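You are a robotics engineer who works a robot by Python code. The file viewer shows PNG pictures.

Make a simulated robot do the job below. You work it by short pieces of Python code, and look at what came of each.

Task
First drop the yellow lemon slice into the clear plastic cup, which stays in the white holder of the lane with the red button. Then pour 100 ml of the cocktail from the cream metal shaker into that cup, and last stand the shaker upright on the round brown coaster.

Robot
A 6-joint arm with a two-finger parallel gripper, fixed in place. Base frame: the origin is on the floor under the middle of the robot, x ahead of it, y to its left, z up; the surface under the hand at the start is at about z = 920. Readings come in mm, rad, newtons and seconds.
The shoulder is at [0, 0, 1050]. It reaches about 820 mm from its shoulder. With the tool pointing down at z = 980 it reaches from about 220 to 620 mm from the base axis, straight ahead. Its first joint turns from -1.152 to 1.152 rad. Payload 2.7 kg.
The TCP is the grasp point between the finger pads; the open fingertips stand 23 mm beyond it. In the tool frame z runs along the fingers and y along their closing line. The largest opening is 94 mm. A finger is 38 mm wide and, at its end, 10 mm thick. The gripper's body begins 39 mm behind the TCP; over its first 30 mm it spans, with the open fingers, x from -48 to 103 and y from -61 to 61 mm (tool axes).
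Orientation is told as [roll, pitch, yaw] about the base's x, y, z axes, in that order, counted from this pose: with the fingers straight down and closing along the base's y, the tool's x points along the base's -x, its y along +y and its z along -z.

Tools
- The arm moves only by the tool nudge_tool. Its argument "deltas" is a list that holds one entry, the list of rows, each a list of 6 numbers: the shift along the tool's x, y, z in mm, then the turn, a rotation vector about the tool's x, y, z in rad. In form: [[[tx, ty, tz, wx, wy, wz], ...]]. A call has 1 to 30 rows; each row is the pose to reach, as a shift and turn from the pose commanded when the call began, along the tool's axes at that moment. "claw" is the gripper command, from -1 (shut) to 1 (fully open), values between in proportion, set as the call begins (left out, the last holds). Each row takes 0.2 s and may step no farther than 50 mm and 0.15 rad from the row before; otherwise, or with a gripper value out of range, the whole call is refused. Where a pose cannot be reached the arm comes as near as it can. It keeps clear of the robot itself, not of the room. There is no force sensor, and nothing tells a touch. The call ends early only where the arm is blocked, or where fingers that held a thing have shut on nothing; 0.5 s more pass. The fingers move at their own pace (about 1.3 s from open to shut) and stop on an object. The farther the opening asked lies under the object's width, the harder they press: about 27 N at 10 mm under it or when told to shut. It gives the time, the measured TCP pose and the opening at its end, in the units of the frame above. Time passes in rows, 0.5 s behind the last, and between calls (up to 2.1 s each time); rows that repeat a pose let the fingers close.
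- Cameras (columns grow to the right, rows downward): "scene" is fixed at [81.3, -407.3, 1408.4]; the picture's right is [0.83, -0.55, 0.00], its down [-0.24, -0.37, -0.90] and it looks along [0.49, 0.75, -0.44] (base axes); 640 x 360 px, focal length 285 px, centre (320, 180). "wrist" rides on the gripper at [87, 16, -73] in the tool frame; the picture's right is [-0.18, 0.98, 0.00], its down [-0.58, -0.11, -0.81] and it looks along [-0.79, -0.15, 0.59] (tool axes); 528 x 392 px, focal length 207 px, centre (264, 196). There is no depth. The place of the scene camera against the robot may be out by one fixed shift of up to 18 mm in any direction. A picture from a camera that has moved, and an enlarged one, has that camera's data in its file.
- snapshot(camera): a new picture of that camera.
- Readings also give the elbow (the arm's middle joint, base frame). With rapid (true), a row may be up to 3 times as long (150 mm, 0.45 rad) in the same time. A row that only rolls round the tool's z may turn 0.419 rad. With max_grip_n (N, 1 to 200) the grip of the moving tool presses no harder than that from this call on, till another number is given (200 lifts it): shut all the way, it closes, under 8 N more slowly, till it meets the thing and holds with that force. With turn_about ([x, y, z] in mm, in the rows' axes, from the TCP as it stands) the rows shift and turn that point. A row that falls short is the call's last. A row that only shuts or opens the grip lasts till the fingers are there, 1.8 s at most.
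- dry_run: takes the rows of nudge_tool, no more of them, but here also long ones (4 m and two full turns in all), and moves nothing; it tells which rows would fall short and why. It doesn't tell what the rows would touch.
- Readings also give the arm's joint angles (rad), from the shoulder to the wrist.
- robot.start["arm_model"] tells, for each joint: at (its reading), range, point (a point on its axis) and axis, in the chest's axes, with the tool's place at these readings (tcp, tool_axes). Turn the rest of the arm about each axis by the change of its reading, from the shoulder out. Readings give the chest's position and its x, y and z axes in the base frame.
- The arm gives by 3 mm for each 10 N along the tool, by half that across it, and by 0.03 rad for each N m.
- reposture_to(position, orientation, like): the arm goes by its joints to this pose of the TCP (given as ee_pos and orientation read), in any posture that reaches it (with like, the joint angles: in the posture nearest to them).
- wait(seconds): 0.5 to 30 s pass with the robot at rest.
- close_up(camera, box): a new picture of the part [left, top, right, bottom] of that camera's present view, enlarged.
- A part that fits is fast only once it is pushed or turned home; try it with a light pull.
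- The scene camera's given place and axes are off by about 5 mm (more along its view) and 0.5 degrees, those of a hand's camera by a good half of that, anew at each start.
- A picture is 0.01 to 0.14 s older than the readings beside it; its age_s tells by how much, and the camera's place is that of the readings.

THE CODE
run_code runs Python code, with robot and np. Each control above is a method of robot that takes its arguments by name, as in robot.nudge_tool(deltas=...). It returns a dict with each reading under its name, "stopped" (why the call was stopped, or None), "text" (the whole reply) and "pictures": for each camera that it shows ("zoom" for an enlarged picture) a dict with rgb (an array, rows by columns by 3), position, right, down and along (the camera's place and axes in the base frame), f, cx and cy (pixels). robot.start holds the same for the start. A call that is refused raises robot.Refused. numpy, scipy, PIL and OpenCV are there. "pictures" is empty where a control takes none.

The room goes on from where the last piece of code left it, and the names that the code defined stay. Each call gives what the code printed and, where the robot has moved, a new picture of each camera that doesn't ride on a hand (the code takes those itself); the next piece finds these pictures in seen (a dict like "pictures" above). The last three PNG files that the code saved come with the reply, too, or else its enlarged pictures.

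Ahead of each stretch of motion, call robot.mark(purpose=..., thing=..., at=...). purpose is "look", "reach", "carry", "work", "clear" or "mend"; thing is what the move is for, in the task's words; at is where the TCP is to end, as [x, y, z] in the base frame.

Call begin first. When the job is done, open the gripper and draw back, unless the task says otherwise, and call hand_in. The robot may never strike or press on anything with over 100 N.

Request:
begin()

```text
The code runs in /workdir/runs/start0.
time_s: 0.0
ee_pos: [348.5, 84.1, 1309.3]
orientation: [0.0, -0.001, 0.001]
width: 93.9
joint angles: [-0.375, 0.086, 0.0, 1.203, 0.0, 1.854, 0.375]
elbow: [52.7, 21.7, 1365.9]
chest position: [0.6, -0.1, 1048.8]
chest axes: [[1.0, 0.0, 0.0], [0.0, 1.0, 0.0], [0.0, 0.0, 1.0]]
at 0 s; pictures: scene
```

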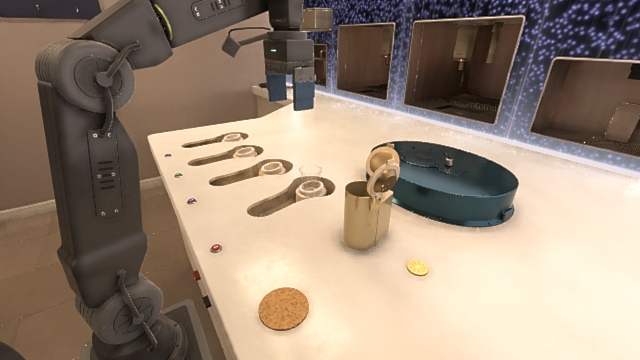

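```python
from PIL import Image
s=robot.start
print({k:v for k,v in s.items() if k not in('pictures',)})
for k,p in s['pictures'].items(): print(k,{a:b for a,b in p.items() if a!='rgb'})
w=robot.snapshot(camera='wrist')
print(w['text'])
p=w['pictures']['wrist'];print({a:b for a,b in p.items() if a!='rgb'})
W0=p
Image.fromarray(p['rgb']).resize((1056,784),Image.LANCZOS).save('w0.png')
z=robot.close_up(camera='scene',box=[280,130,460,290])
print(z['text'])
Z0=z['pictures']['zoom'];print(Z0['rgb'].shape,{a:b for a,b in Z0.items() if a!='rgb'})
Image.fromarray(Z0['rgb']).save('z0.png')
```

```text
{'stopped': None, 'text': 'time_s: 0.0\nee_pos: [348.5, 84.1, 1309.3]\norientation: [0.0, -0.001, 0.001]\nwidth: 93.9\njoint angles: [-0.375, 0.086, 0.0, 1.203, 0.0, 1.854, 0.375]\nelbow: [52.7, 21.7, 1365.9]\nchest position: [0.6, -0.1, 1048.8]\nchest axes: [[1.0, 0.0, 0.0], [0.0, 1.0, 0.0], [0.0, 0.0, 1.0]]', 'time_s': 0.0, 'ee_pos': [348.5, 84.1, 1309.3], 'orientation': [0.0, -0.001, 0.001], 'width': 93.9, 'joint angles': [-0.375, 0.086, 0.0, 1.203, 0.0, 1.854, 0.375], 'elbow': [52.7, 21.7, 1365.9], 'chest position': [0.6, -0.1, 1048.8], 'chest axes': [[1.0, 0.0, 0.0], [0.0, 1.0, 0.0], [0.0, 0.0, 1.0]], 'arm_model': {'at': [-0.37507, 0.08639, 0.0, 1.20236, 0.0, 1.85284, 0.37507], 'range': [[-1.11701, 1.11701], [-1.46608, 2.05949], [0.0, 0.0], [0.03491, 2.56563], [-2.86234, 2.86234], [-2.00713, 2.00713], [-3.00197, 3.00197]], 'point': [[0.0, 0.0, -117.0], [0.0, 0.0, 0.0], [7.7, 3.0, 95.6], [51.9, 20.4, 316.4], [136.1, 53.6, 372.0], [348.3, 84.9, 432.5], [348.3, 84.9, 367.5]], 'axis': [[0.0, 0.0, -1.0], [-0.3663, 0.9305, 0.0], [0.0, 0.0, 0.0], [-0.3663, 0.9305, 0.0], [0.8937, 0.3518, 0.2783], [-0.3663, 0.9305, 0.0], [0.0001, 0.0, -1.0]], 'slides': [False, False, False, False, False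, False, False], 'tcp': [348.4, 84.9, 260.5], 'tool_axes': [[-1.0, 0.0001, -0.0001], [0.0001, 1.0, 0.0], [0.0001, 0.0, -1.0]]}}
scene {'position': array([  81.3, -407.3, 1408.4]), 'right': array([ 0.8345, -0.551 ,  0.    ]), 'down': array([-0.2422, -0.3668, -0.8982]), 'along': array([ 0.4949,  0.7495, -0.4396]), 'f': 285.2, 'cx': 320.0, 'cy': 180.0, 'age_s': 0.084}
wrist {'position': array([ 260.7,  101.4, 1383.6]), 'right': array([1.829e-01, 9.831e-01, 3.000e-04]), 'down': array([ 0.582 , -0.1085,  0.8059]), 'along': array([ 0.7923, -0.1472, -0.5921]), 'f': 207.3, 'cx': 264.0, 'cy': 196.0, 'age_s': 0.076}
taken
{'position': array([ 260.7,  101.4, 1383.6]), 'right': array([1.829e-01, 9.831e-01, 3.000e-04]), 'down': array([ 0.582 , -0.1085,  0.8059]), 'along': array([ 0.7923, -0.1472, -0.5921]), 'f': 207.3, 'cx': 264.0, 'cy': 196.0, 'age_s': 0.076}
2.25 times; it has an f, cx and cy of its own
(360, 640, 3) {'position': array([  81.3, -407.3, 1408.4]), 'right': array([ 0.8345, -0.551 ,  0.    ]), 'down': array([-0.2422, -0.3668, -0.8982]), 'along': array([ 0.4949,  0.7495, -0.4396]), 'f': 641.6, 'cx': 207.5, 'cy': 112.5, 'age_s': 0.084}
at 0 s; pictures: w0.png, z0.png
```

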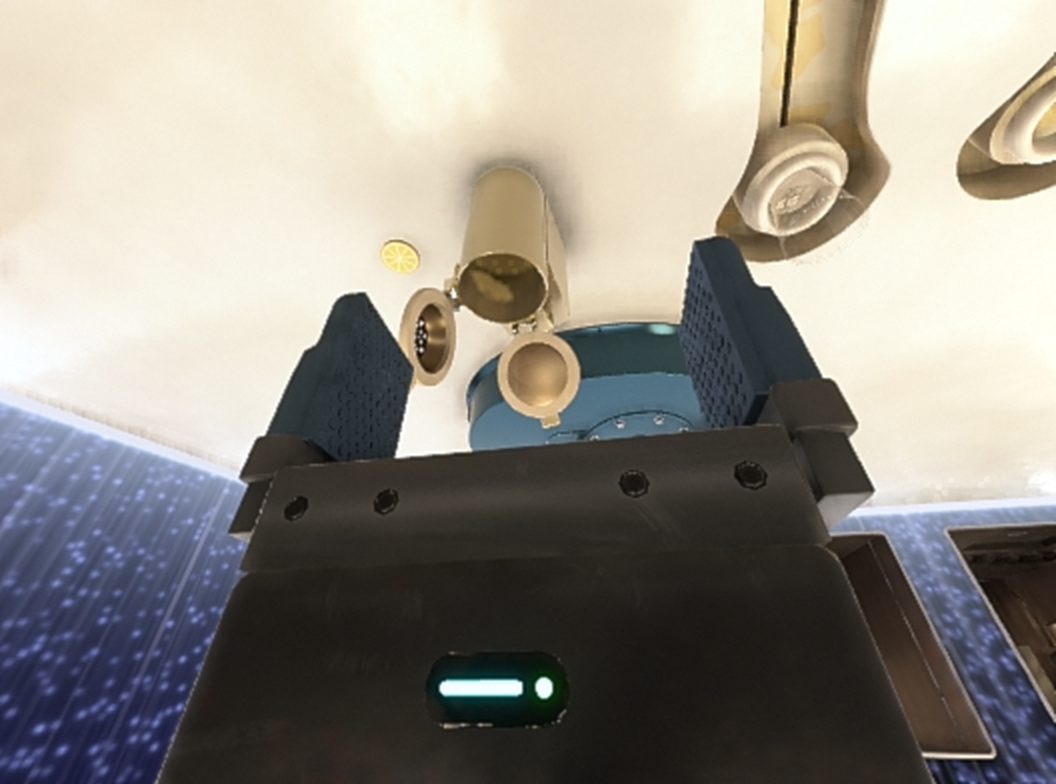

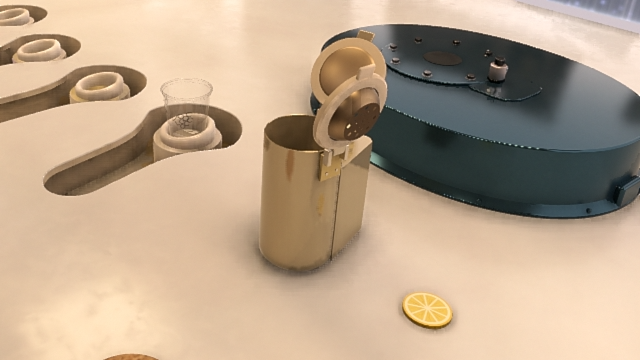

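```python
def zoom(cam,box,name,sc=2):
    z=robot.close_up(camera=cam,box=box)
    p=z['pictures']['zoom']
    im=Image.fromarray(p['rgb']); im.resize((im.width*sc,im.height*sc),Image.LANCZOS).save(name)
    q=dict(p); q['f']=p['f']*sc; q['cx']=p['cx']*sc; q['cy']=p['cy']*sc
    q['rgb']=np.array(Image.open(name))
    print(name,z['text'],q['rgb'].shape,q['f'],q['cx'],q['cy'])
    return q
ZS=zoom('scene',[265,135,478,255],'zs.png')
ZC=zoom('scene',[260,150,367,210],'zc.png')
ZW=zoom('wrist',[160,70,362,220],'zw.png')
```

```text
zs.png 3.00 times; it has an f, cx and cy of its own (720, 1280, 3) 1711.0 331.0 270.0
zc.png 5.98 times; it has an f, cx and cy of its own (720, 1280, 3) 3411.4 717.8 360.0
zw.png 2.61 times; it has an f, cx and cy of its own (784, 1056, 3) 1083.6 543.6 658.6
at 0 s; pictures: zs.png, zc.png, zw.png
```

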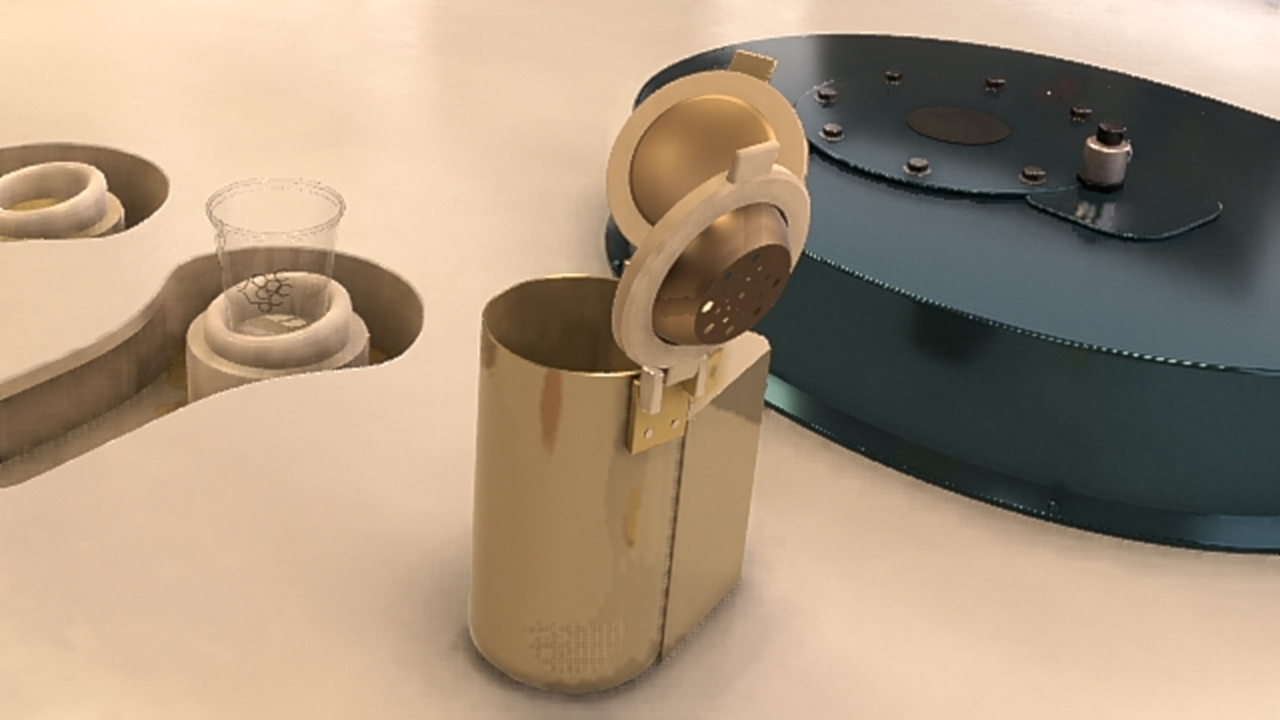

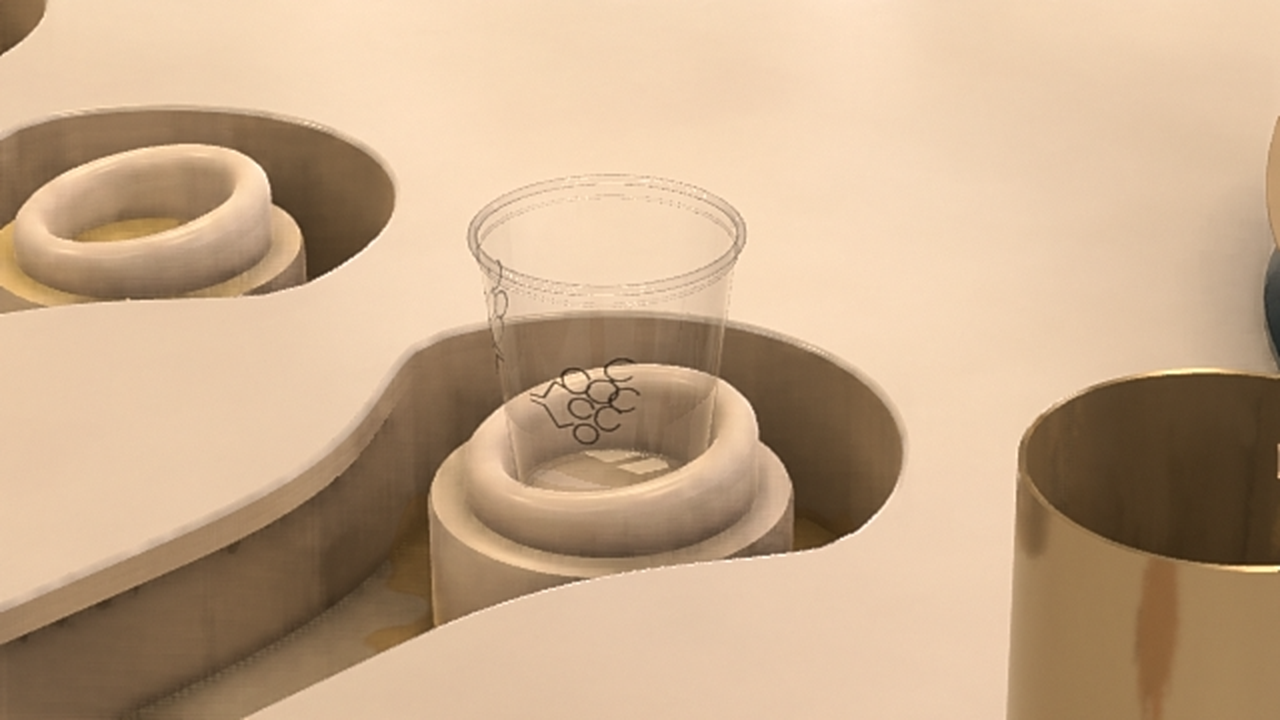

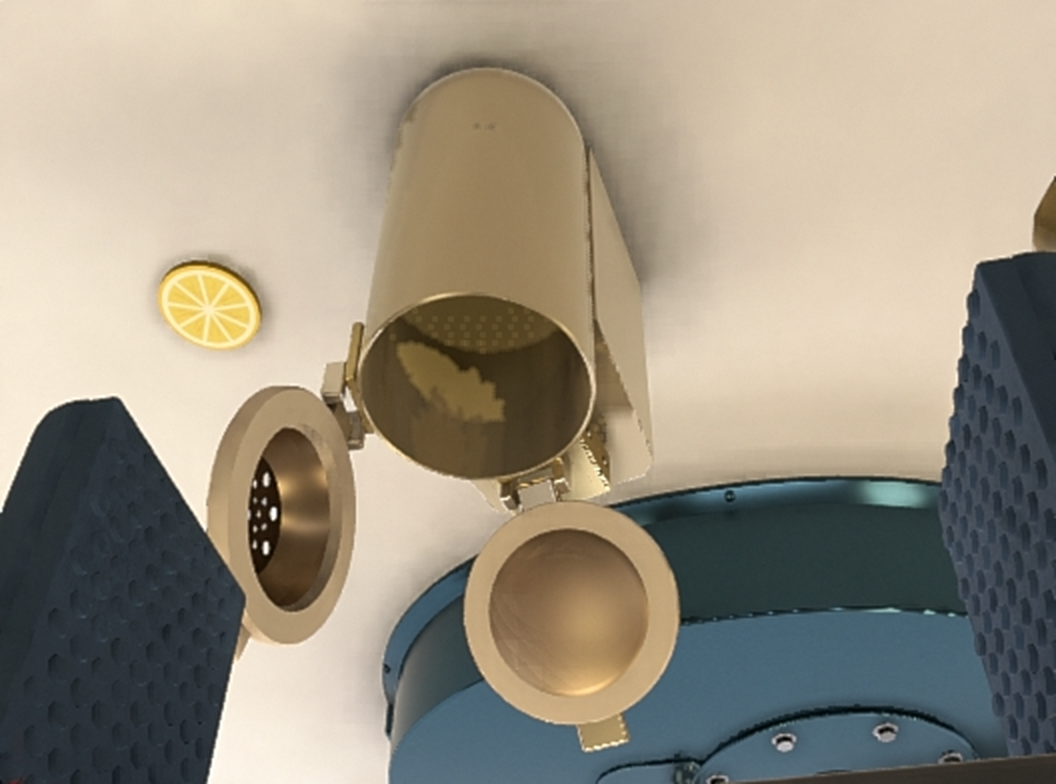

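```python
from scipy.optimize import least_squares
from scipy.spatial.transform import Rotation as Rot
import cv2
def ray(p,u,v):
    d=np.array(p['along'])+np.array(p['right'])*(u-p['cx'])/p['f']+np.array(p['down'])*(v-p['cy'])/p['f']
    return np.array(p['position'],float),d/np.linalg.norm(d)
def atz(p,u,v,z):
    o,d=ray(p,u,v); return o+d*(z-o[2])/d[2]
def proj(p,X):
    X=np.atleast_2d(X)-p['position']; a=X@p['along']
    return np.c_[p['cx']+p['f']*(X@p['right'])/a,p['cy']+p['f']*(X@p['down'])/a]
def tri(*obs):
    A=np.zeros((3,3));b=np.zeros(3);R=[]
    for p,u,v in obs:
        o,d=ray(p,u,v);M=np.eye(3)-np.outer(d,d);A+=M;b+=M@o;R.append((o,M))
    X=np.linalg.solve(A,b);return X.round(1),[round(np.linalg.norm(M@(X-o)),1) for o,M in R]
def circ(P):
    P=np.array(P);A=np.c_[2*P[:,:2],np.ones(len(P))];c=np.linalg.lstsq(A,(P[:,:2]**2).sum(1),rcond=None)[0]
    r=np.sqrt(c[2]+c[0]**2+c[1]**2);return np.r_[c[:2],r,np.std(np.linalg.norm(P[:,:2]-c[:2],axis=1))].round(1)
S0=s['pictures']['scene']
print('lemon',tri((Z0,427.5,308.5),(ZW,209,307)),atz(Z0,427.5,308.5,926),atz(ZW,209,307,926))
rw=[(360,380),(380,326),(420,301),(470,294),(530,307),(575,342),(595,390),(580,437),(540,466),(480,479),(420,464),(378,429)]
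rs=[(483,316),(500,291),(540,278),(575,275),(492,341),(530,363),(580,373),(620,374)]
for z in (1060,1070,1080,1090,1100): print(z,circ([atz(ZW,*q,z) for q in rw]),circ([atz(ZS,*q,z) for q in rs]))
print('tab1',tri((ZS,757,55),(ZW,604,746)))
cs=[(468,236),(490,202),(545,180),(610,173),(680,183),(730,207),(747,236),(730,266),(680,288),(610,297),(540,289),(485,264)]
for z in (960,970,980,990,1000): print(z,circ([atz(ZC,*q,z) for q in cs]))
ZWC=zoom('wrist',[340,45,465,138],'zwc.png')
ZK=zoom('scene',[230,250,443,360],'zk.png')
ZWI=zoom('wrist',[210,110,298,175],'zwi.png')
```

```text
lemon (array([ 544. , -113.9,  941.3]), [np.float64(0.1), np.float64(0.1)]) [ 559.01608363 -104.26537903  926.        ] [ 553.89638941 -121.3528079   926.        ]
1060 [522.8  27.3  44.1   0.6] [5.386e+02 8.190e+01 4.630e+01 3.000e-01]
1070 [5.147e+02 2.960e+01 4.280e+01 5.000e-01] [5.254e+02 6.780e+01 4.500e+01 3.000e-01]
1080 [5.066e+02 3.190e+01 4.140e+01 5.000e-01] [5.123e+02 5.380e+01 4.370e+01 3.000e-01]
1090 [498.5  34.1  40.1   0.5] [4.992e+02 3.980e+01 4.230e+01 3.000e-01]
1100 [490.4  36.4  38.7   0.5] [4.861e+02 2.570e+01 4.100e+01 3.000e-01]
tab1 (array([ 601.1,   60.7, 1174.6]), [np.float64(1.9), np.float64(1.9)])
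960 [607.9 455.   47.2   1.7]
970 [596.2 435.8  46.1   1.6]
980 [584.4 416.6  45.    1.6]
990 [572.7 397.3  44.    1.5]
1000 [561.  378.1  42.9   1.5]
zwc.png 4.22 times; it has an f, cx and cy of its own (784, 1056, 3) 1747.8 -639.6 1273.0
zk.png 3.00 times; it has an f, cx and cy of its own (720, 1280, 3) 1713.6 540.8 -361.6
zwi.png 6.00 times; it has an f, cx and cy of its own (784, 1056, 3) 2488.0 648.0 1034.0
at 0 s; pictures: zwc.png, zk.png, zwi.png
```

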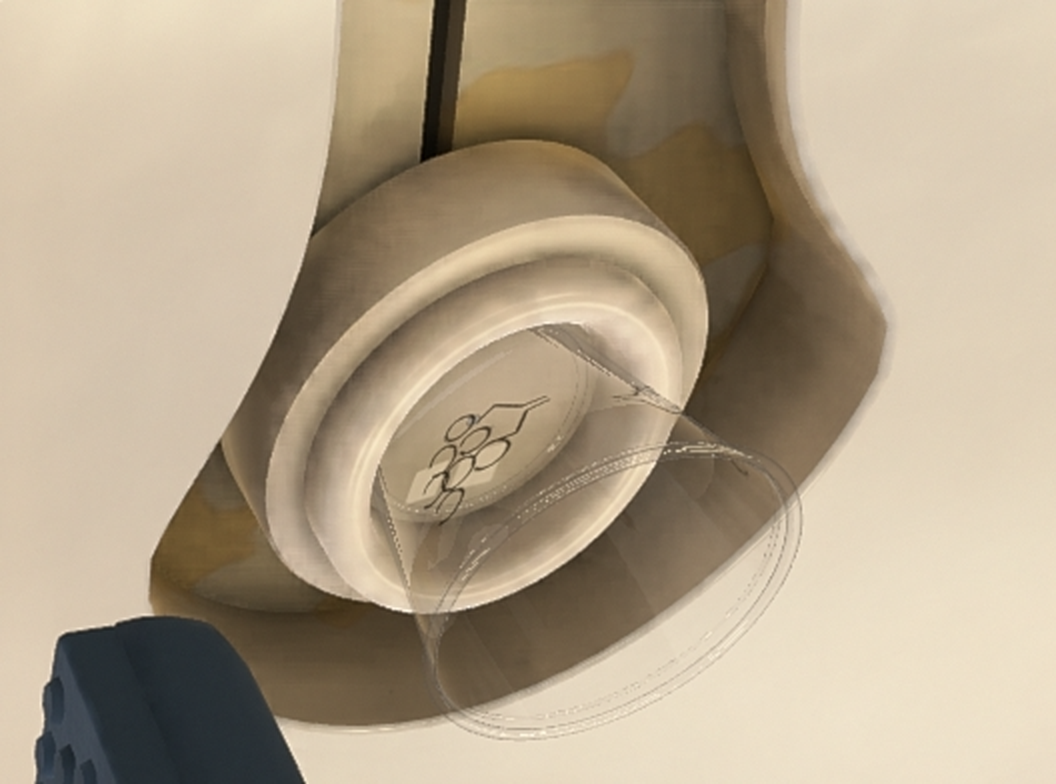

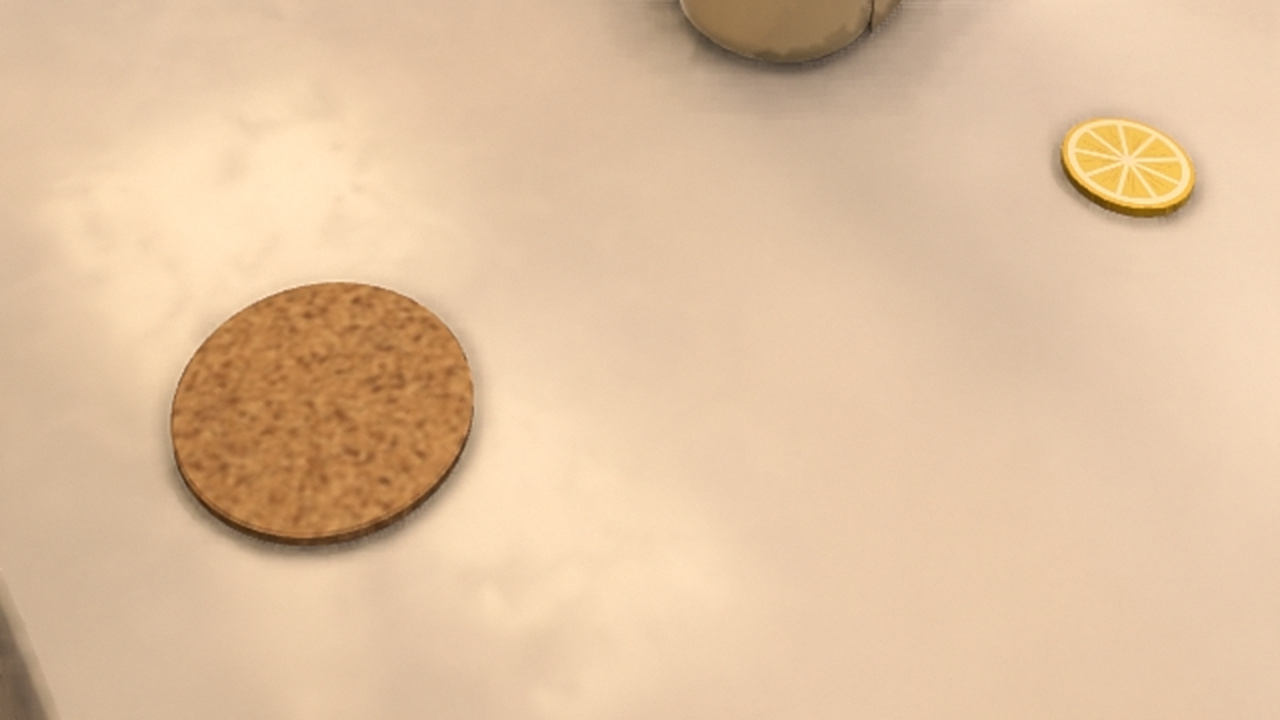

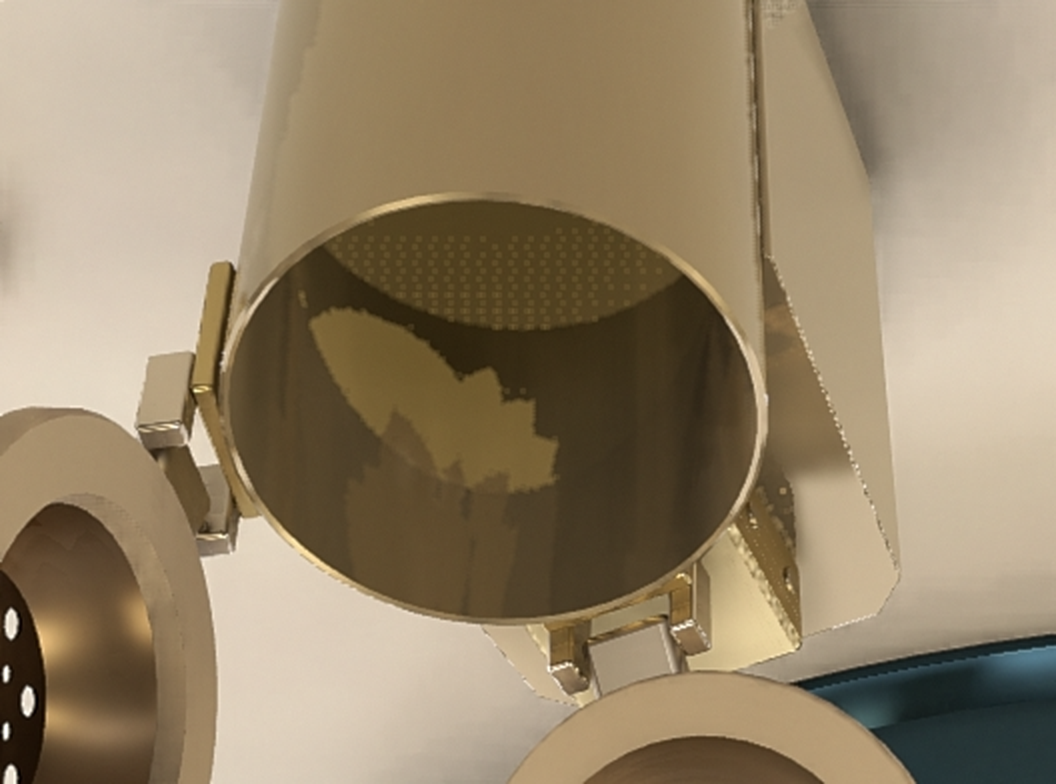

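```python
np.set_printoptions(suppress=True,precision=3,linewidth=150)
cw=[(425,660),(440,590),(500,520),(590,465),(690,441),(770,460),(802,520),(785,590),(720,665),(620,720),(520,740),(450,718)]
for z in (960,970,980,990,1000,1010): print(z,circ([atz(ZC,*q,z) for q in cs]),circ([atz(ZWC,*q,z) for q in cw]))
ks=[(171,420),(195,352),(255,300),(335,282),(410,298),(458,338),(474,395),(455,462),(390,518),(310,539),(235,522),(187,478)]
for z in (925,935,945): print(z,circ([atz(ZK,*q,z) for q in ks]))
ls=[(1062,150),(1078,124),(1112,117),(1155,127),(1185,150),(1195,178),(1178,203),(1142,210),(1100,199),(1072,177)]
for z in (925,935,945): print(z,circ([atz(ZK,*q,z) for q in ls]))
ZG=zoom('scene',[205,20,383,120],'zg.png')
ZF=zoom('wrist',[100,80,450,340],'zf.png')
Image.fromarray(S0['rgb']).resize((1280,720),Image.LANCZOS).save('s0.png')
```

```text
960 [607.9 455.   47.2   1.7] [589.1 381.   45.2   1.3]
970 [596.2 435.8  46.1   1.6] [581.4 374.4  44.1   1.3]
980 [584.4 416.6  45.    1.6] [573.6 367.8  43.    1.2]
990 [572.7 397.3  44.    1.5] [565.8 361.2  42.    1.2]
1000 [561.  378.1  42.9   1.5] [558.1 354.6  40.9   1.2]
1010 [549.2 358.9  41.9   1.5] [550.3 348.   39.8   1.1]
925 [243.7 -29.   51.    0.4]
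935 [240.3 -36.8  49.9   0.4]
945 [237.  -44.6  48.8   0.4]
925 [ 559.8 -103.5   25.6    0.4]
935 [ 549.9 -109.8   25.1    0.4]
945 [ 540.  -116.1   24.6    0.3]
zg.png 3.60 times; it has an f, cx and cy of its own (720, 1280, 3) 2050.6 827.0 1151.0
zf.png 1.51 times; it has an f, cx and cy of its own (784, 1056, 3) 625.2 494.8 349.8
at 0 s; pictures: zg.png, zf.png, s0.png
```

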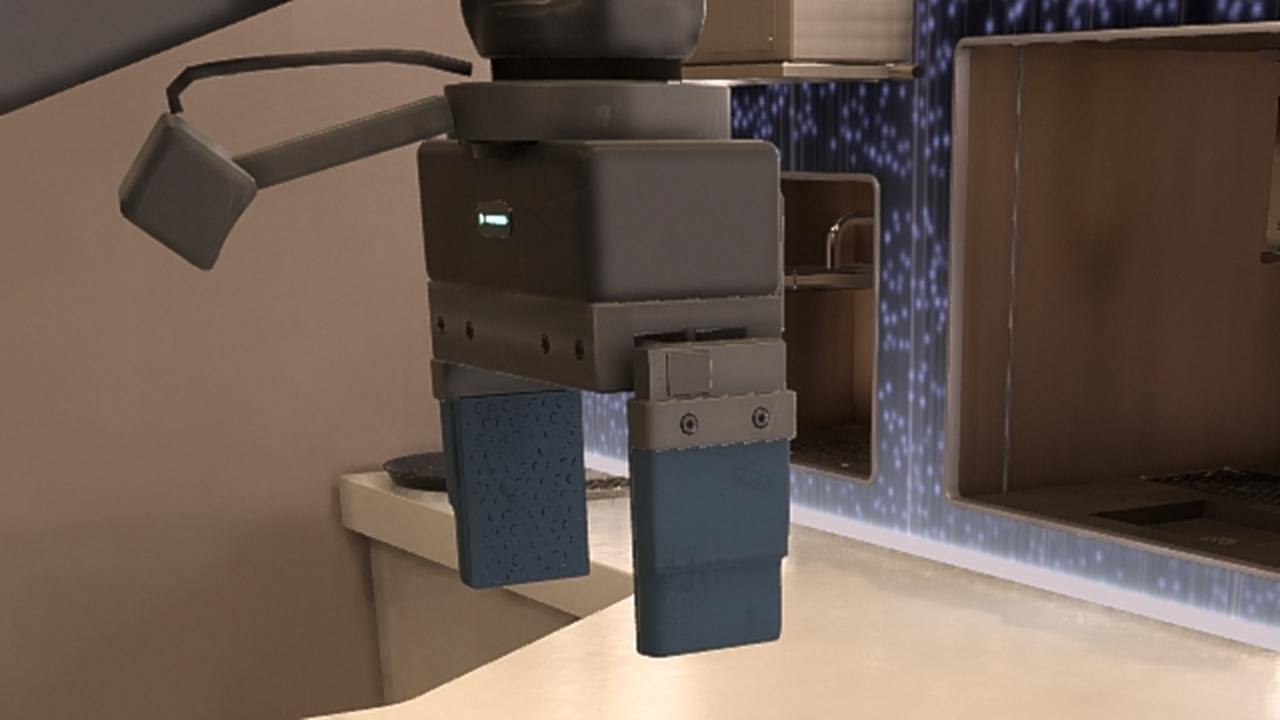

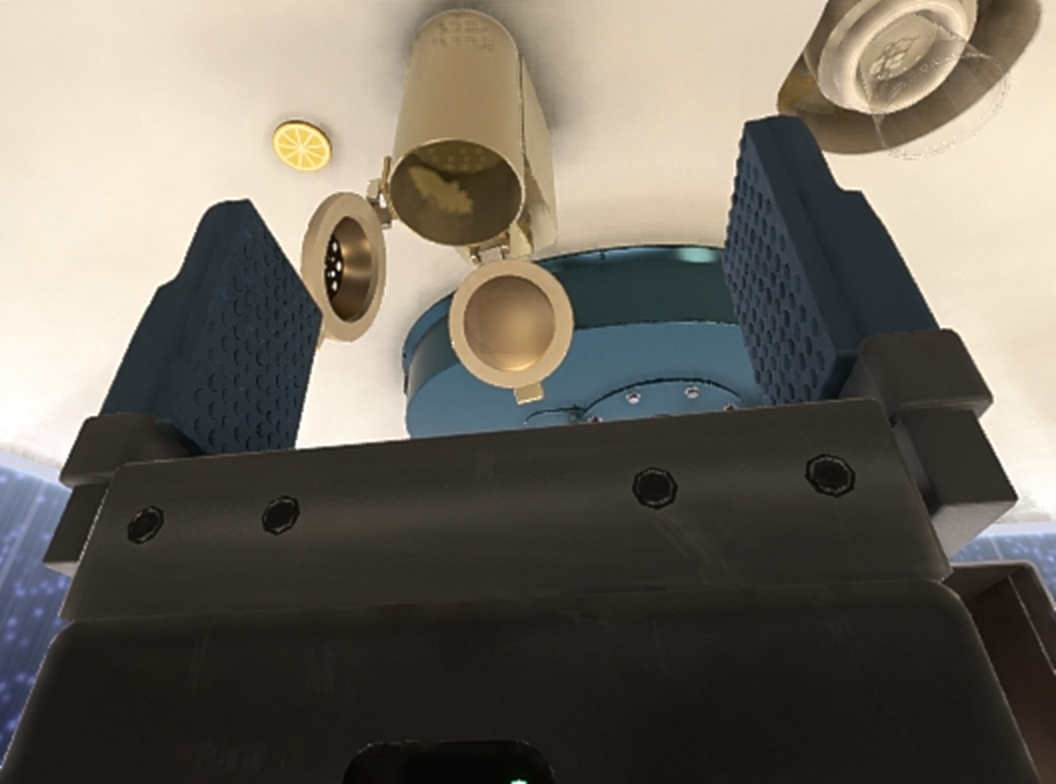

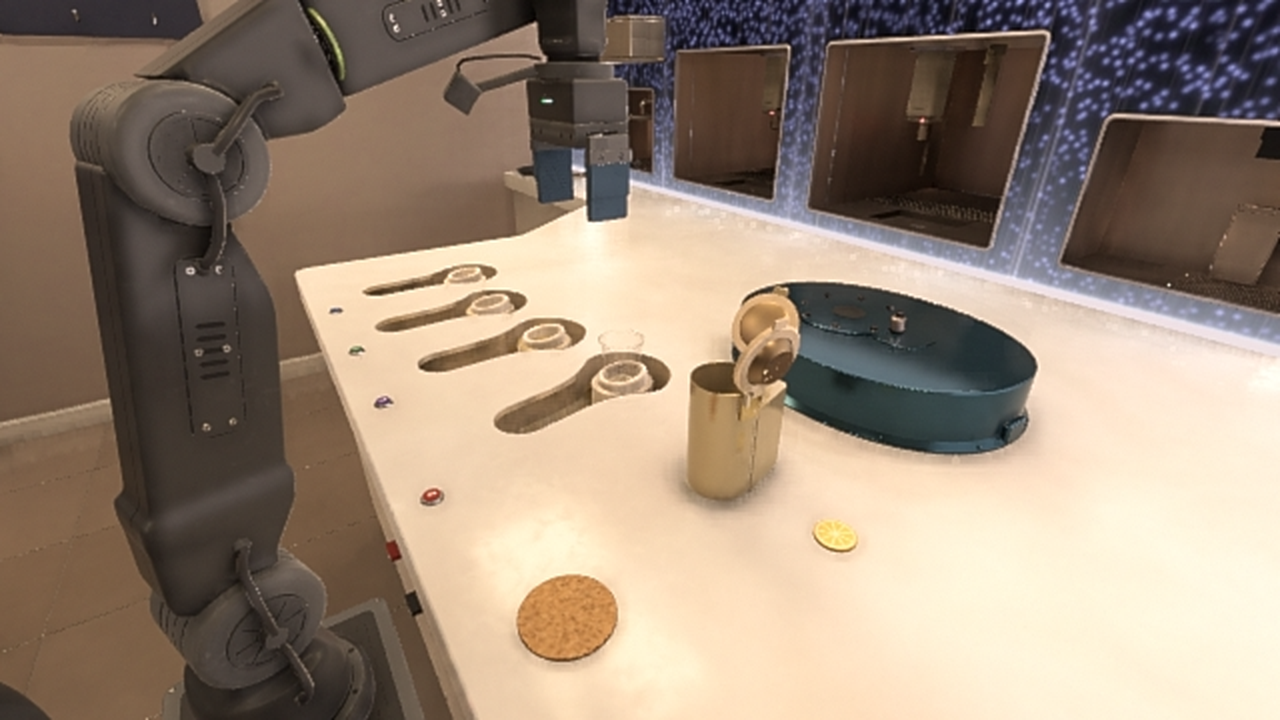

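```python
T=np.array([348.5,84.1,1309.3])
P=[T+[-19,47,-23],T+[19,47,-23],T+[-19,-47,-23],T+[-19,-57,-23],T+[19,-57,-23]]
print(proj(ZG,P))
print(proj(ZF,[T+[-19,47,-23],T+[19,47,-23],T+[-19,-47,-23],T+[19,-47,-23]]))
for a,b in zip([(441,325),(470,330),(545,344),(579,349),(493,219)],[(830,475),(655,487),(280,515),(145,525)]):
    print(tri((ZG,*a),(ZF,*b)))
AM=s['arm_model']
CH=np.array([0.6,-0.1,1048.8])
def fk(q):
    R=np.eye(3);t=np.zeros(3);pts=[]
    for i in range(7):
        a=np.array(AM['axis'][i]);p=np.array(AM['point'][i])
        pts.append(R@p+t+CH)
        if np.linalg.norm(a)<.5: continue
        Ri=Rot.from_rotvec(a/np.linalg.norm(a)*(q[i]-AM['at'][i])).as_matrix()
        t=R@(p-Ri@p)+t;R=R@Ri
    return R@np.array(AM['tcp'])+t+CH,R@np.array(AM['tool_axes']).T,np.array(pts)
print(fk(s['joint angles']));print(fk([0]*7))
```

```text
[[510.468 628.031]
 [628.994 612.939]
 [675.127 694.473]
 [695.363 702.639]
 [824.951 682.595]]
[[737.061 108.452]
 [715.673 261.461]
 [234.311 188.362]
 [314.656 311.553]]
(array([ 308.6,  117.8, 1365.6]), [np.float64(2.3), np.float64(2.3)])
(array([ 310.8,  105.2, 1364.8]), [np.float64(2.5), np.float64(2.5)])
(array([ 314.5,   70.4, 1363.5]), [np.float64(2.7), np.float64(2.7)])
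(array([ 315.7,   55.1, 1363.1]), [np.float64(2.9), np.float64(2.9)])
(array([ 348.692,   84.652, 1309.247]), array([[-1.   ,  0.   , -0.001],
       [ 0.   ,  1.   , -0.001],
       [ 0.001, -0.001, -1.   ]]), array([[   0.6  ,   -0.1  ,  931.8  ],
       [   0.6  ,   -0.1  , 1048.8  ],
       [   8.266,    2.886, 1144.403],
       [  52.387,   20.251, 1365.222],
       [ 136.602,   53.45 , 1420.799],
       [ 348.818,   84.741, 1481.247],
       [ 348.733,   84.707, 1416.247]]))
(array([   0.581,  -48.687, 1860.74 ]), array([[ 1., -0., -0.],
       [ 0.,  1., -0.],
       [ 0.,  0.,  1.]]), array([[   0.6  ,   -0.1  ,  931.8  ],
       [   0.6  ,   -0.1  , 1048.8  ],
       [   0.584,   -0.129, 1144.756],
       [  28.858,   -0.13 , 1368.832],
       [   0.645,   -0.079, 1471.239],
       [   0.68 ,  -48.683, 1688.74 ],
       [   0.68 ,  -48.683, 1753.74 ]]))
at 0 s; pictures: none, as the robot has not moved
```

```python
ZS2=zoom('scene',[320,138,427,198],'zs2.png')
ZS3=zoom('scene',[320,192,427,252],'zs3.png')
ZW2=zoom('wrist',[185,125,305,215],'zw2.png')
```

```text
zs2.png 5.98 times; it has an f, cx and cy of its own (720, 1280, 3) 3411.4 0.0 503.6
zs3.png 5.98 times; it has an f, cx and cy of its own (720, 1280, 3) 3411.4 0.0 -142.4
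zw2.png 4.36 times; it has an f, cx and cy of its own (784, 1056, 3) 1806.2 693.6 618.4
at 0 s; pictures: zs2.png, zs3.png, zw2.png
```

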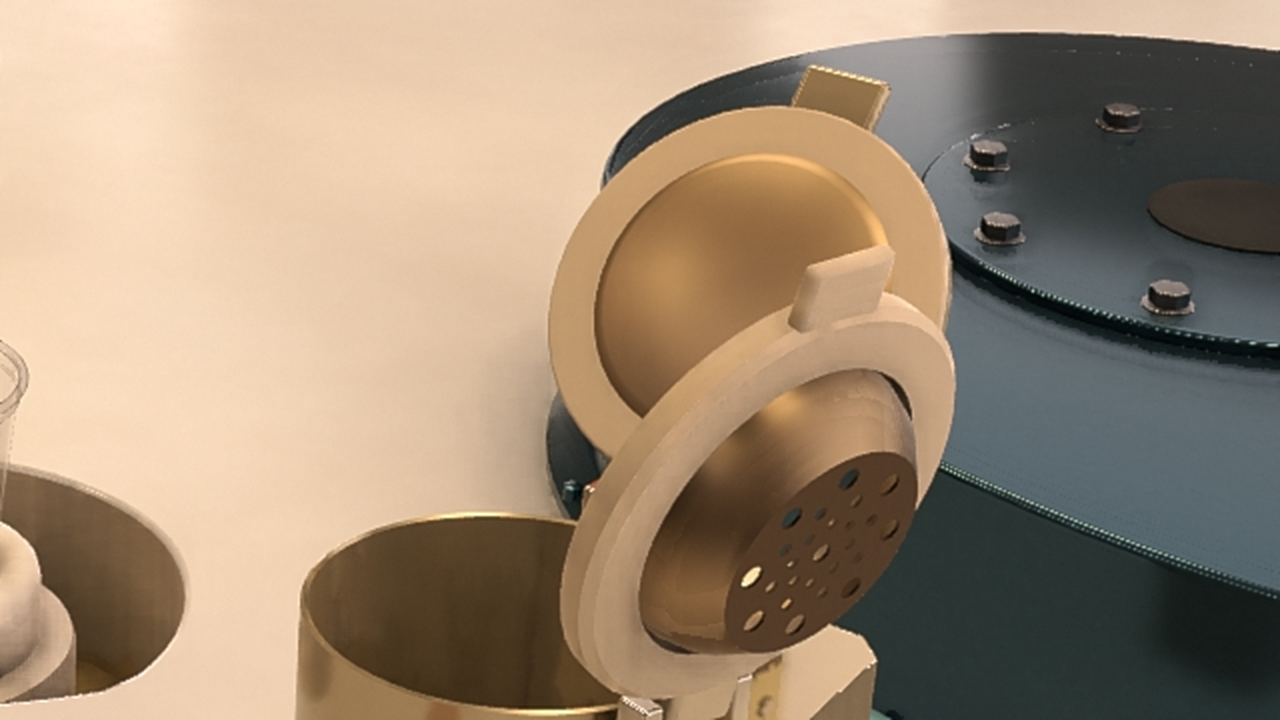

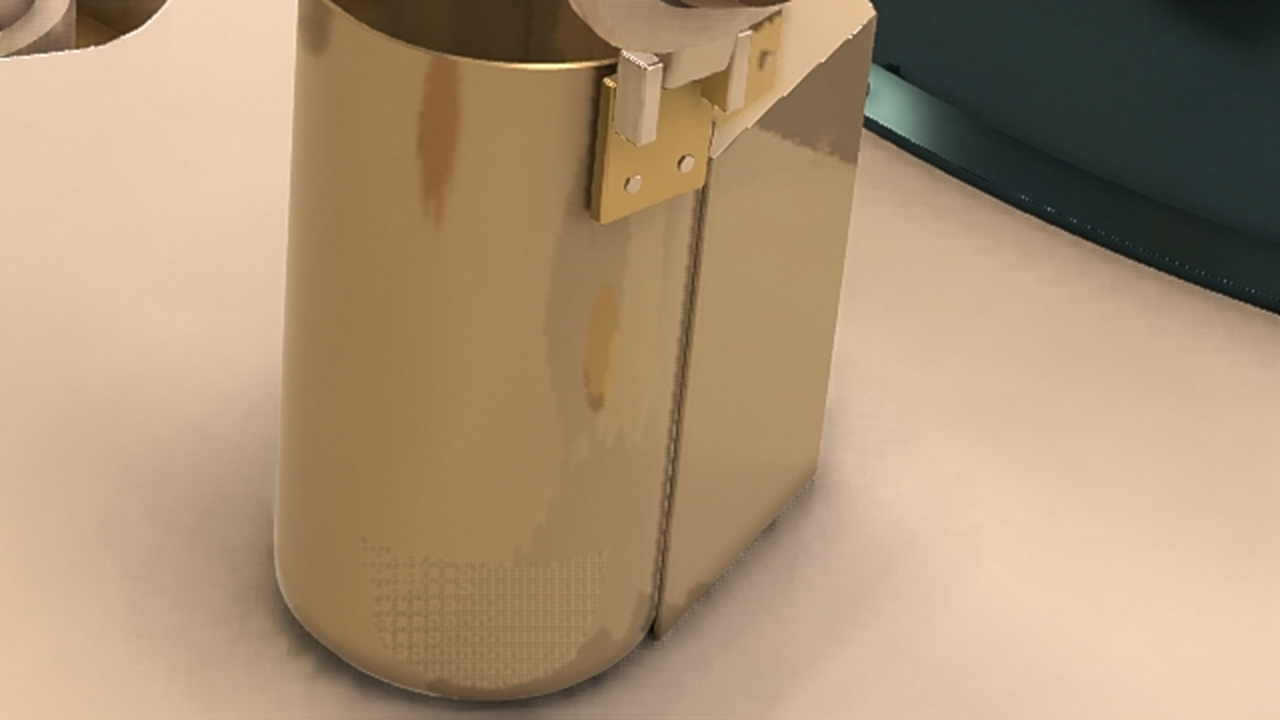

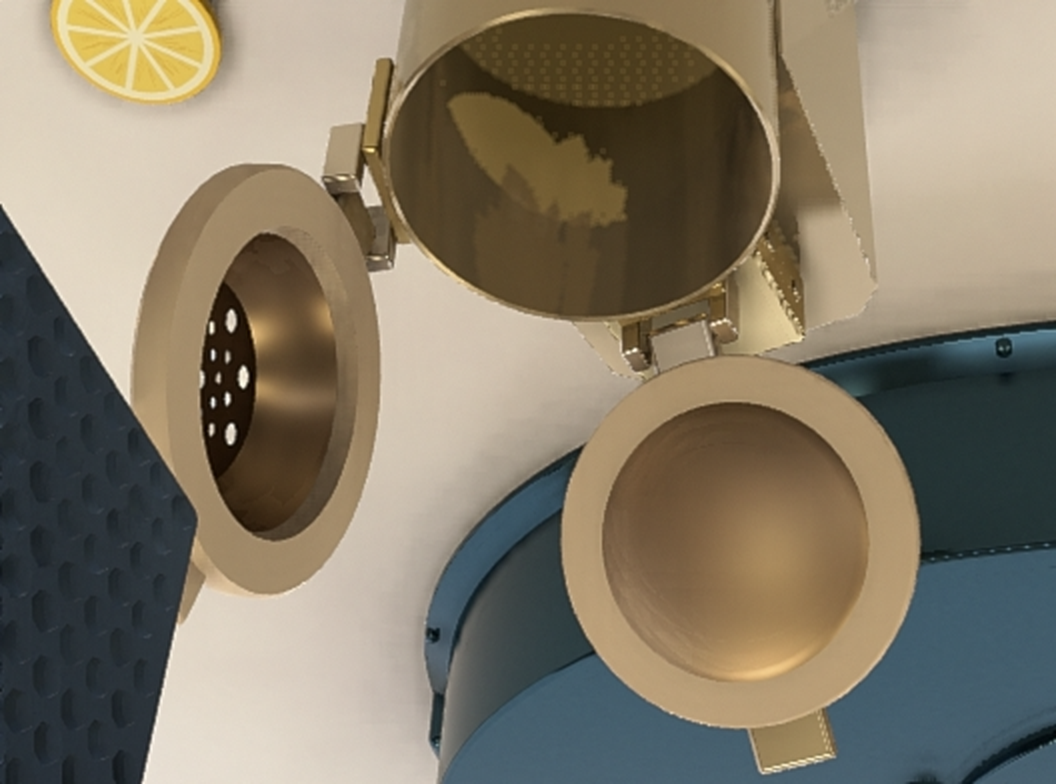

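```python
def iscene(p): return np.linalg.norm(np.array(p['position'])-[81.3,-407.3,1408.4])<1
CAL={'s':np.zeros(6),'w':np.zeros(6)}
def cor(p,cal=None):
    cal=cal or CAL
    c=cal['s' if iscene(p) else 'w']
    B=np.c_[p['right'],p['down'],p['along']]
    B2=B@Rot.from_rotvec(c[3:]).as_matrix()
    q=dict(p);q['position']=np.array(p['position'])+B@c[:3];q['right'],q['down'],q['along']=B2.T
    return q
KN=[(ZG,T+[-19,47,-23],(472,587)),(ZG,T+[19,47,-23],(590,574)),(ZG,T+[-19,-47,-23],(635,650)),(ZG,T+[19,-57,-23],(781,640)),
    (ZF,T+[-19,47,-23],(745,117)),(ZF,T+[19,47,-23],(722,262)),(ZF,T+[-19,-47,-23],(247,197)),(ZF,T+[19,-47,-23],(323,317))]
PT={'lemon':[(ZK,1128,160),(ZW2,136,37)],
    'tabL':[(ZS2,810,68),(ZW2,834,755)],'tabR':[(ZS2,886,86),(ZW2,761,771)],
    'plate_bn':[(ZS3,601,223),(ZWI,213,263)],'plate_tn':[(ZS3,612,88),(ZWI,193,388)]}
rw2=[(220,395),(240,320),(290,258),(370,210),(480,192),(590,207),(680,253),(745,325),(768,410),(748,495),(690,568),(600,612),(510,624),(410,610),(310,566),(245,490)]
rs2=[(300,595),(315,563),(360,534),(420,517),(480,512),(550,517),(312,635),(350,672),(410,699),(480,713),(550,717),(600,714)]
CI={'srim':[(ZWI,rw2),(ZS2,rs2)],'crim':[(ZC,cs),(ZWC,cw)],
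    'sbot':[(ZS3,[(280,595),(305,635),(360,674),(430,695),(490,700),(560,690),(615,662),(645,630)]),(ZW,[(402,120),(420,93),(450,74),(490,67),(530,77),(562,102),(580,130)])]}
INIT={'srim':[505,32,1080,41],'crim':[565,362,990,42],'sbot':[505,32,922,41]}
PRI=[]
def ba(verbose=True):
    pk=list(PT);ck=list(CI)
    x0=np.r_[CAL['s'],CAL['w'],np.concatenate([tri(*[(cor(p),u,v) for p,u,v in PT[k]])[0] for k in pk]),np.concatenate([INIT[k] for k in ck])]
    def unpack(x):
        D={k:x[12+3*i:15+3*i] for i,k in enumerate(pk)};o=12+3*len(pk)
        D.update({k:x[o+4*i:o+4*i+4] for i,k in enumerate(ck)});return {'s':x[:6],'w':x[6:12]},D
    def res(x,rep=False):
        cal,D=unpack(x);r={}
        cache={}
        def C(p):
            if id(p) not in cache: cache[id(p)]=cor(p,cal)
            return cache[id(p)]
        r['prior']=np.r_[cal['s'][:3]/10,cal['s'][3:]/.007,cal['w'][:3]/2.5,cal['w'][3:]/.004]
        kk=[]
        for p,X,uv in KN:
            q=C(p);kk.append((proj(q,X)[0]-uv)/q['f']*((X-q['position'])@q['along'])/0.8)
        r['known']=np.concatenate(kk)
        for k in pk:
            kk=[]
            for p,u,v in PT[k]:
                q=C(p);dist=(D[k]-q['position'])@q['along']
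                kk.append((proj(q,D[k])[0]-(u,v))/q['f']*dist/np.hypot(.4,.0012*dist))
            r[k]=np.concatenate(kk)
        for k in ck:
            kk=[]
            for p,pts in CI[k]:
                q=C(p);A=np.array([atz(q,u,v,D[k][2]) for u,v in pts]);dist=np.linalg.norm(D[k][:3]-q['position'])
                kk.append((np.linalg.norm(A[:,:2]-D[k][:2],axis=1)-D[k][3])/np.hypot(.7,.002*dist))
            r[k]=np.concatenate(kk)
        r['extra']=np.array([f(D) for f in PRI])
        if rep: return r
        return np.concatenate(list(r.values()))
    sol=least_squares(res,x0,x_scale='jac');cal,D=unpack(sol.x);CAL.update(cal)
    sd=np.sqrt(np.diag(np.linalg.inv(sol.jac.T@sol.jac)));_,SD=unpack(sd);r=res(sol.x,True)
    if verbose:
        print(cal,'known',r['known'].round(1),'extra',r['extra'].round(1))
        for k in D: print(k,D[k].round(1),'+-',SD[k].round(1),'rms',np.sqrt(np.mean(r[k]**2)).round(2))
    return D
PRI=[lambda D:(D['srim'][0]-D['sbot'][0])/.3,lambda D:(D['srim'][1]-D['sbot'][1])/.3,lambda D:(D['srim'][3]-D['sbot'][3])/1]
D=ba()
zt=D['sbot'][2]
print('block bottom',atz(cor(ZS3),658,640,zt),atz(cor(ZS3),816,472,zt))
print('blockL',atz(cor(ZW),590,148,zt),atz(cor(ZW),641,285,zt))
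print('strainer ctr',tri((cor(ZS2),821,552),(cor(ZW2),200,381)))
```

```text
{'s': array([ 7.653,  5.798, -1.85 , -0.01 ,  0.006,  0.001]), 'w': array([-1.578, -0.828, -1.274,  0.   , -0.001, -0.   ])} known [-0.2  0.1  0.3 -0.4 -0.8  0.4  0.6 -0.  -0.1 -0.2 -0.1  1.2 -0.2 -0.6  0.2 -0.5] extra [ 0.  -0.1  0.6]
lemon [ 553.3 -124.1  926.5] +- [3.2 2.3 4.8] rms 0.34
tabL [ 616.3   66.3 1160.1] +- [3.3 1.2 2.2] rms 0.17
tabR [ 620.2   48.5 1160.3] +- [3.3 1.2 2.2] rms 0.04
plate_bn [ 492.4  -15.5 1044.6] +- [2.2 1.3 3. ] rms 0.29
plate_tn [ 492.5  -15.4 1075.2] +- [2.1 1.3 2.7] rms 0.06
srim [ 506.6   29.4 1077.6   42.7] +- [2.2 1.1 2.6 0.4] rms 0.32
crim [564.8 359.9 988.7  42.1] +- [4.  4.1 4.7 0.6] rms 0.75
sbot [506.6  29.4 924.3  42.1] +- [2.2 1.1 4.5 0.7] rms 0.22
block bottom [526.357 -11.206 924.35 ] [598.217  12.246 924.35 ]
blockL [507.081  73.908 924.35 ] [579.545  88.034 924.35 ]
strainer ctr (array([ 505.5,  -49.3, 1124.8]), [np.float64(0.0), np.float64(0.0)])
at 0 s; pictures: none, as the robot has not moved
```

```python
from scipy.interpolate import CubicSpline, PchipInterpolator
from scipy.spatial.transform import Slerp, RotationSpline
CH=np.array([0,0,1050.])
dT=np.array([348.4,84.9,1310.5])-T
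KN=[(p,X+dT,uv) for p,X,uv in KN];T=T+dT
R0=np.diag([-1.,1,-1])
def RR(yaw=0,out=0,lean=0):
    # yaw about z; out: fingers swung forward from straight down; lean: about the forward axis (deg)
    return Rot.from_euler('ZXY',[yaw,lean,-out],degrees=True).as_matrix()@R0
CMD={'p':T.copy(),'R':R0.copy(),'q':np.array(AM['at'])}
LOG=[]
def rows_of(poses):
    return [list(map(float,np.r_[CMD['R'].T@(p-CMD['p']),Rot.from_matrix(CMD['R'].T@R).as_rotvec()])) for p,R in poses]
def Rmeas(r): return Rot.from_euler('xyz',r['orientation']).as_matrix()@R0
def send(poses,**kw):
    r=robot.nudge_tool(deltas=[rows_of(poses)],**kw)
    CMD['p'],CMD['R']=np.array(poses[-1][0],float),poses[-1][1].copy();CMD['q']=np.array(r['joint angles'])
    LOG.append(r)
    print('t',r['time_s'],'pos',r['ee_pos'],'err',(np.array(r['ee_pos'])-CMD['p']).round(1),'fk err',(fk(CMD['q'])[0]-CMD['p']).round(1),'rot err',Rot.from_matrix(Rmeas(r)@CMD['R'].T).as_rotvec().round(3),'w',r['width'],'q',r['joint angles'],'stopped',r['stopped'])
    return r
def path(wps,v=42,w=.125,nmin=3,ramp=.3):
    P=np.array([CMD['p']]+[np.array(a,float) for a,_ in wps]);Rs=Rot.from_matrix([CMD['R']]+[b for _,b in wps])
    d=[max(np.linalg.norm(P[i+1]-P[i])/v,(Rs[i].inv()*Rs[i+1]).magnitude()/w,1e-3) for i in range(len(P)-1)]
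    u=np.r_[0,np.cumsum(d)];n=max(nmin,int(np.ceil(u[-1]/(1-ramp))))
    tt=np.linspace(0,1,1001);vel=np.minimum(1,np.minimum(tt,1-tt)/ramp);vel=np.sin(vel*np.pi/2)**2;sv=np.cumsum(vel);sv/=sv[-1]
    uu=np.clip(np.interp(np.arange(1,n+1)/n,tt,sv)*u[-1],0,u[-1])
    f=PchipInterpolator(u,P);g=RotationSpline(u,Rs) if len(P)>2 else Slerp(u,Rs)
    return [(f(a),g(a).as_matrix()) for a in uu]
LO=np.array(AM['range'])[:,0];HI=np.array(AM['range'])[:,1];IX=[0,1,3,4,5,6]
def ik(p,R,q0):
    def f(x):
        q=np.zeros(7);q[IX]=x;a,B,_=fk(q);return np.r_[a-p,200*Rot.from_matrix(B@R.T).as_rotvec()]
    so=least_squares(f,np.clip(np.array(q0)[IX],LO[IX]+1e-4,HI[IX]-1e-4),bounds=(LO[IX],HI[IX]));q=np.zeros(7);q[IX]=so.x
    return q,np.linalg.norm(so.fun)
def chk(poses,q=None,every=1):
    q=CMD['q'] if q is None else q
    for i,(p,R) in enumerate(poses):
        q,e=ik(np.array(p,float),R,q)
        if i%every==0 or i==len(poses)-1 or e>.5: print(i,np.round(p),q.round(2),'e',round(e,1),'elbow',fk(q)[2][3].round(),'wrist',fk(q)[2][5].round())
    return q
def claw(wd): return float(2*wd/94-1)
ps=path([([440,-85,1230],RR(-3)),([500,-135,1110],RR(-5))])
chk(ps,every=3)
print(robot.dry_run(deltas=[rows_of(ps)])['text'])
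robot.mark(purpose='reach',thing='yellow lemon slice',at=[553,-124,945])
r=send(ps,claw=claw(72))
print(r['pictures'].keys())
W1=robot.snapshot(camera='wrist')['pictures']['wrist']
W1=zoom('wrist',[0,0,528,392],'w1.png')
ZA=zoom('scene',[250,0,570,180],'za.png')
```

```text
0 [ 350.   82. 1310.] [-0.37  0.09  0.    1.2   0.    1.85  0.37] e 0.0 elbow [  52.   20. 1366.] wrist [ 349.   82. 1482.]
3 [ 389.   -6. 1286.] [-0.11  0.16  0.    1.19  0.    1.79  0.13] e 0.0 elbow [  80.    9. 1361.] wrist [ 389.   -6. 1458.]
6 [ 444.  -89. 1225.] [ 0.09  0.34  0.    1.15  0.    1.65 -0.04] e 0.0 elbow [ 133.  -12. 1342.] wrist [ 444.  -89. 1397.]
9 [ 493. -132. 1128.] [ 0.17  0.53  0.    1.16  0.    1.45 -0.08] e 0.0 elbow [ 184.  -31. 1312.] wrist [ 492. -132. 1300.]
11 [ 500. -135. 1110.] [ 0.17  0.57  0.    1.17  0.    1.41 -0.08] e 0.0 elbow [ 192.  -33. 1305.] wrist [ 500. -135. 1282.]
every row is in reach
t 2.7 pos [501.9, -135.0, 1111.9] err [ 1.9 -0.   1.9] fk err [ 1.  -0.8  0.8] rot err [-0.     0.006  0.002] w 71.9 q [0.171, 0.572, 0.0, 1.152, 0.0, 1.422, -0.086] stopped None
dict_keys([])
w1.png 1.00 times; it has an f, cx and cy of its own (784, 1056, 3) 414.6 528.0 392.0
za.png 2.00 times; it has an f, cx and cy of its own (720, 1280, 3) 1140.6 280.0 720.0
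at 3 s; pictures: scene, w1.png, za.png
```

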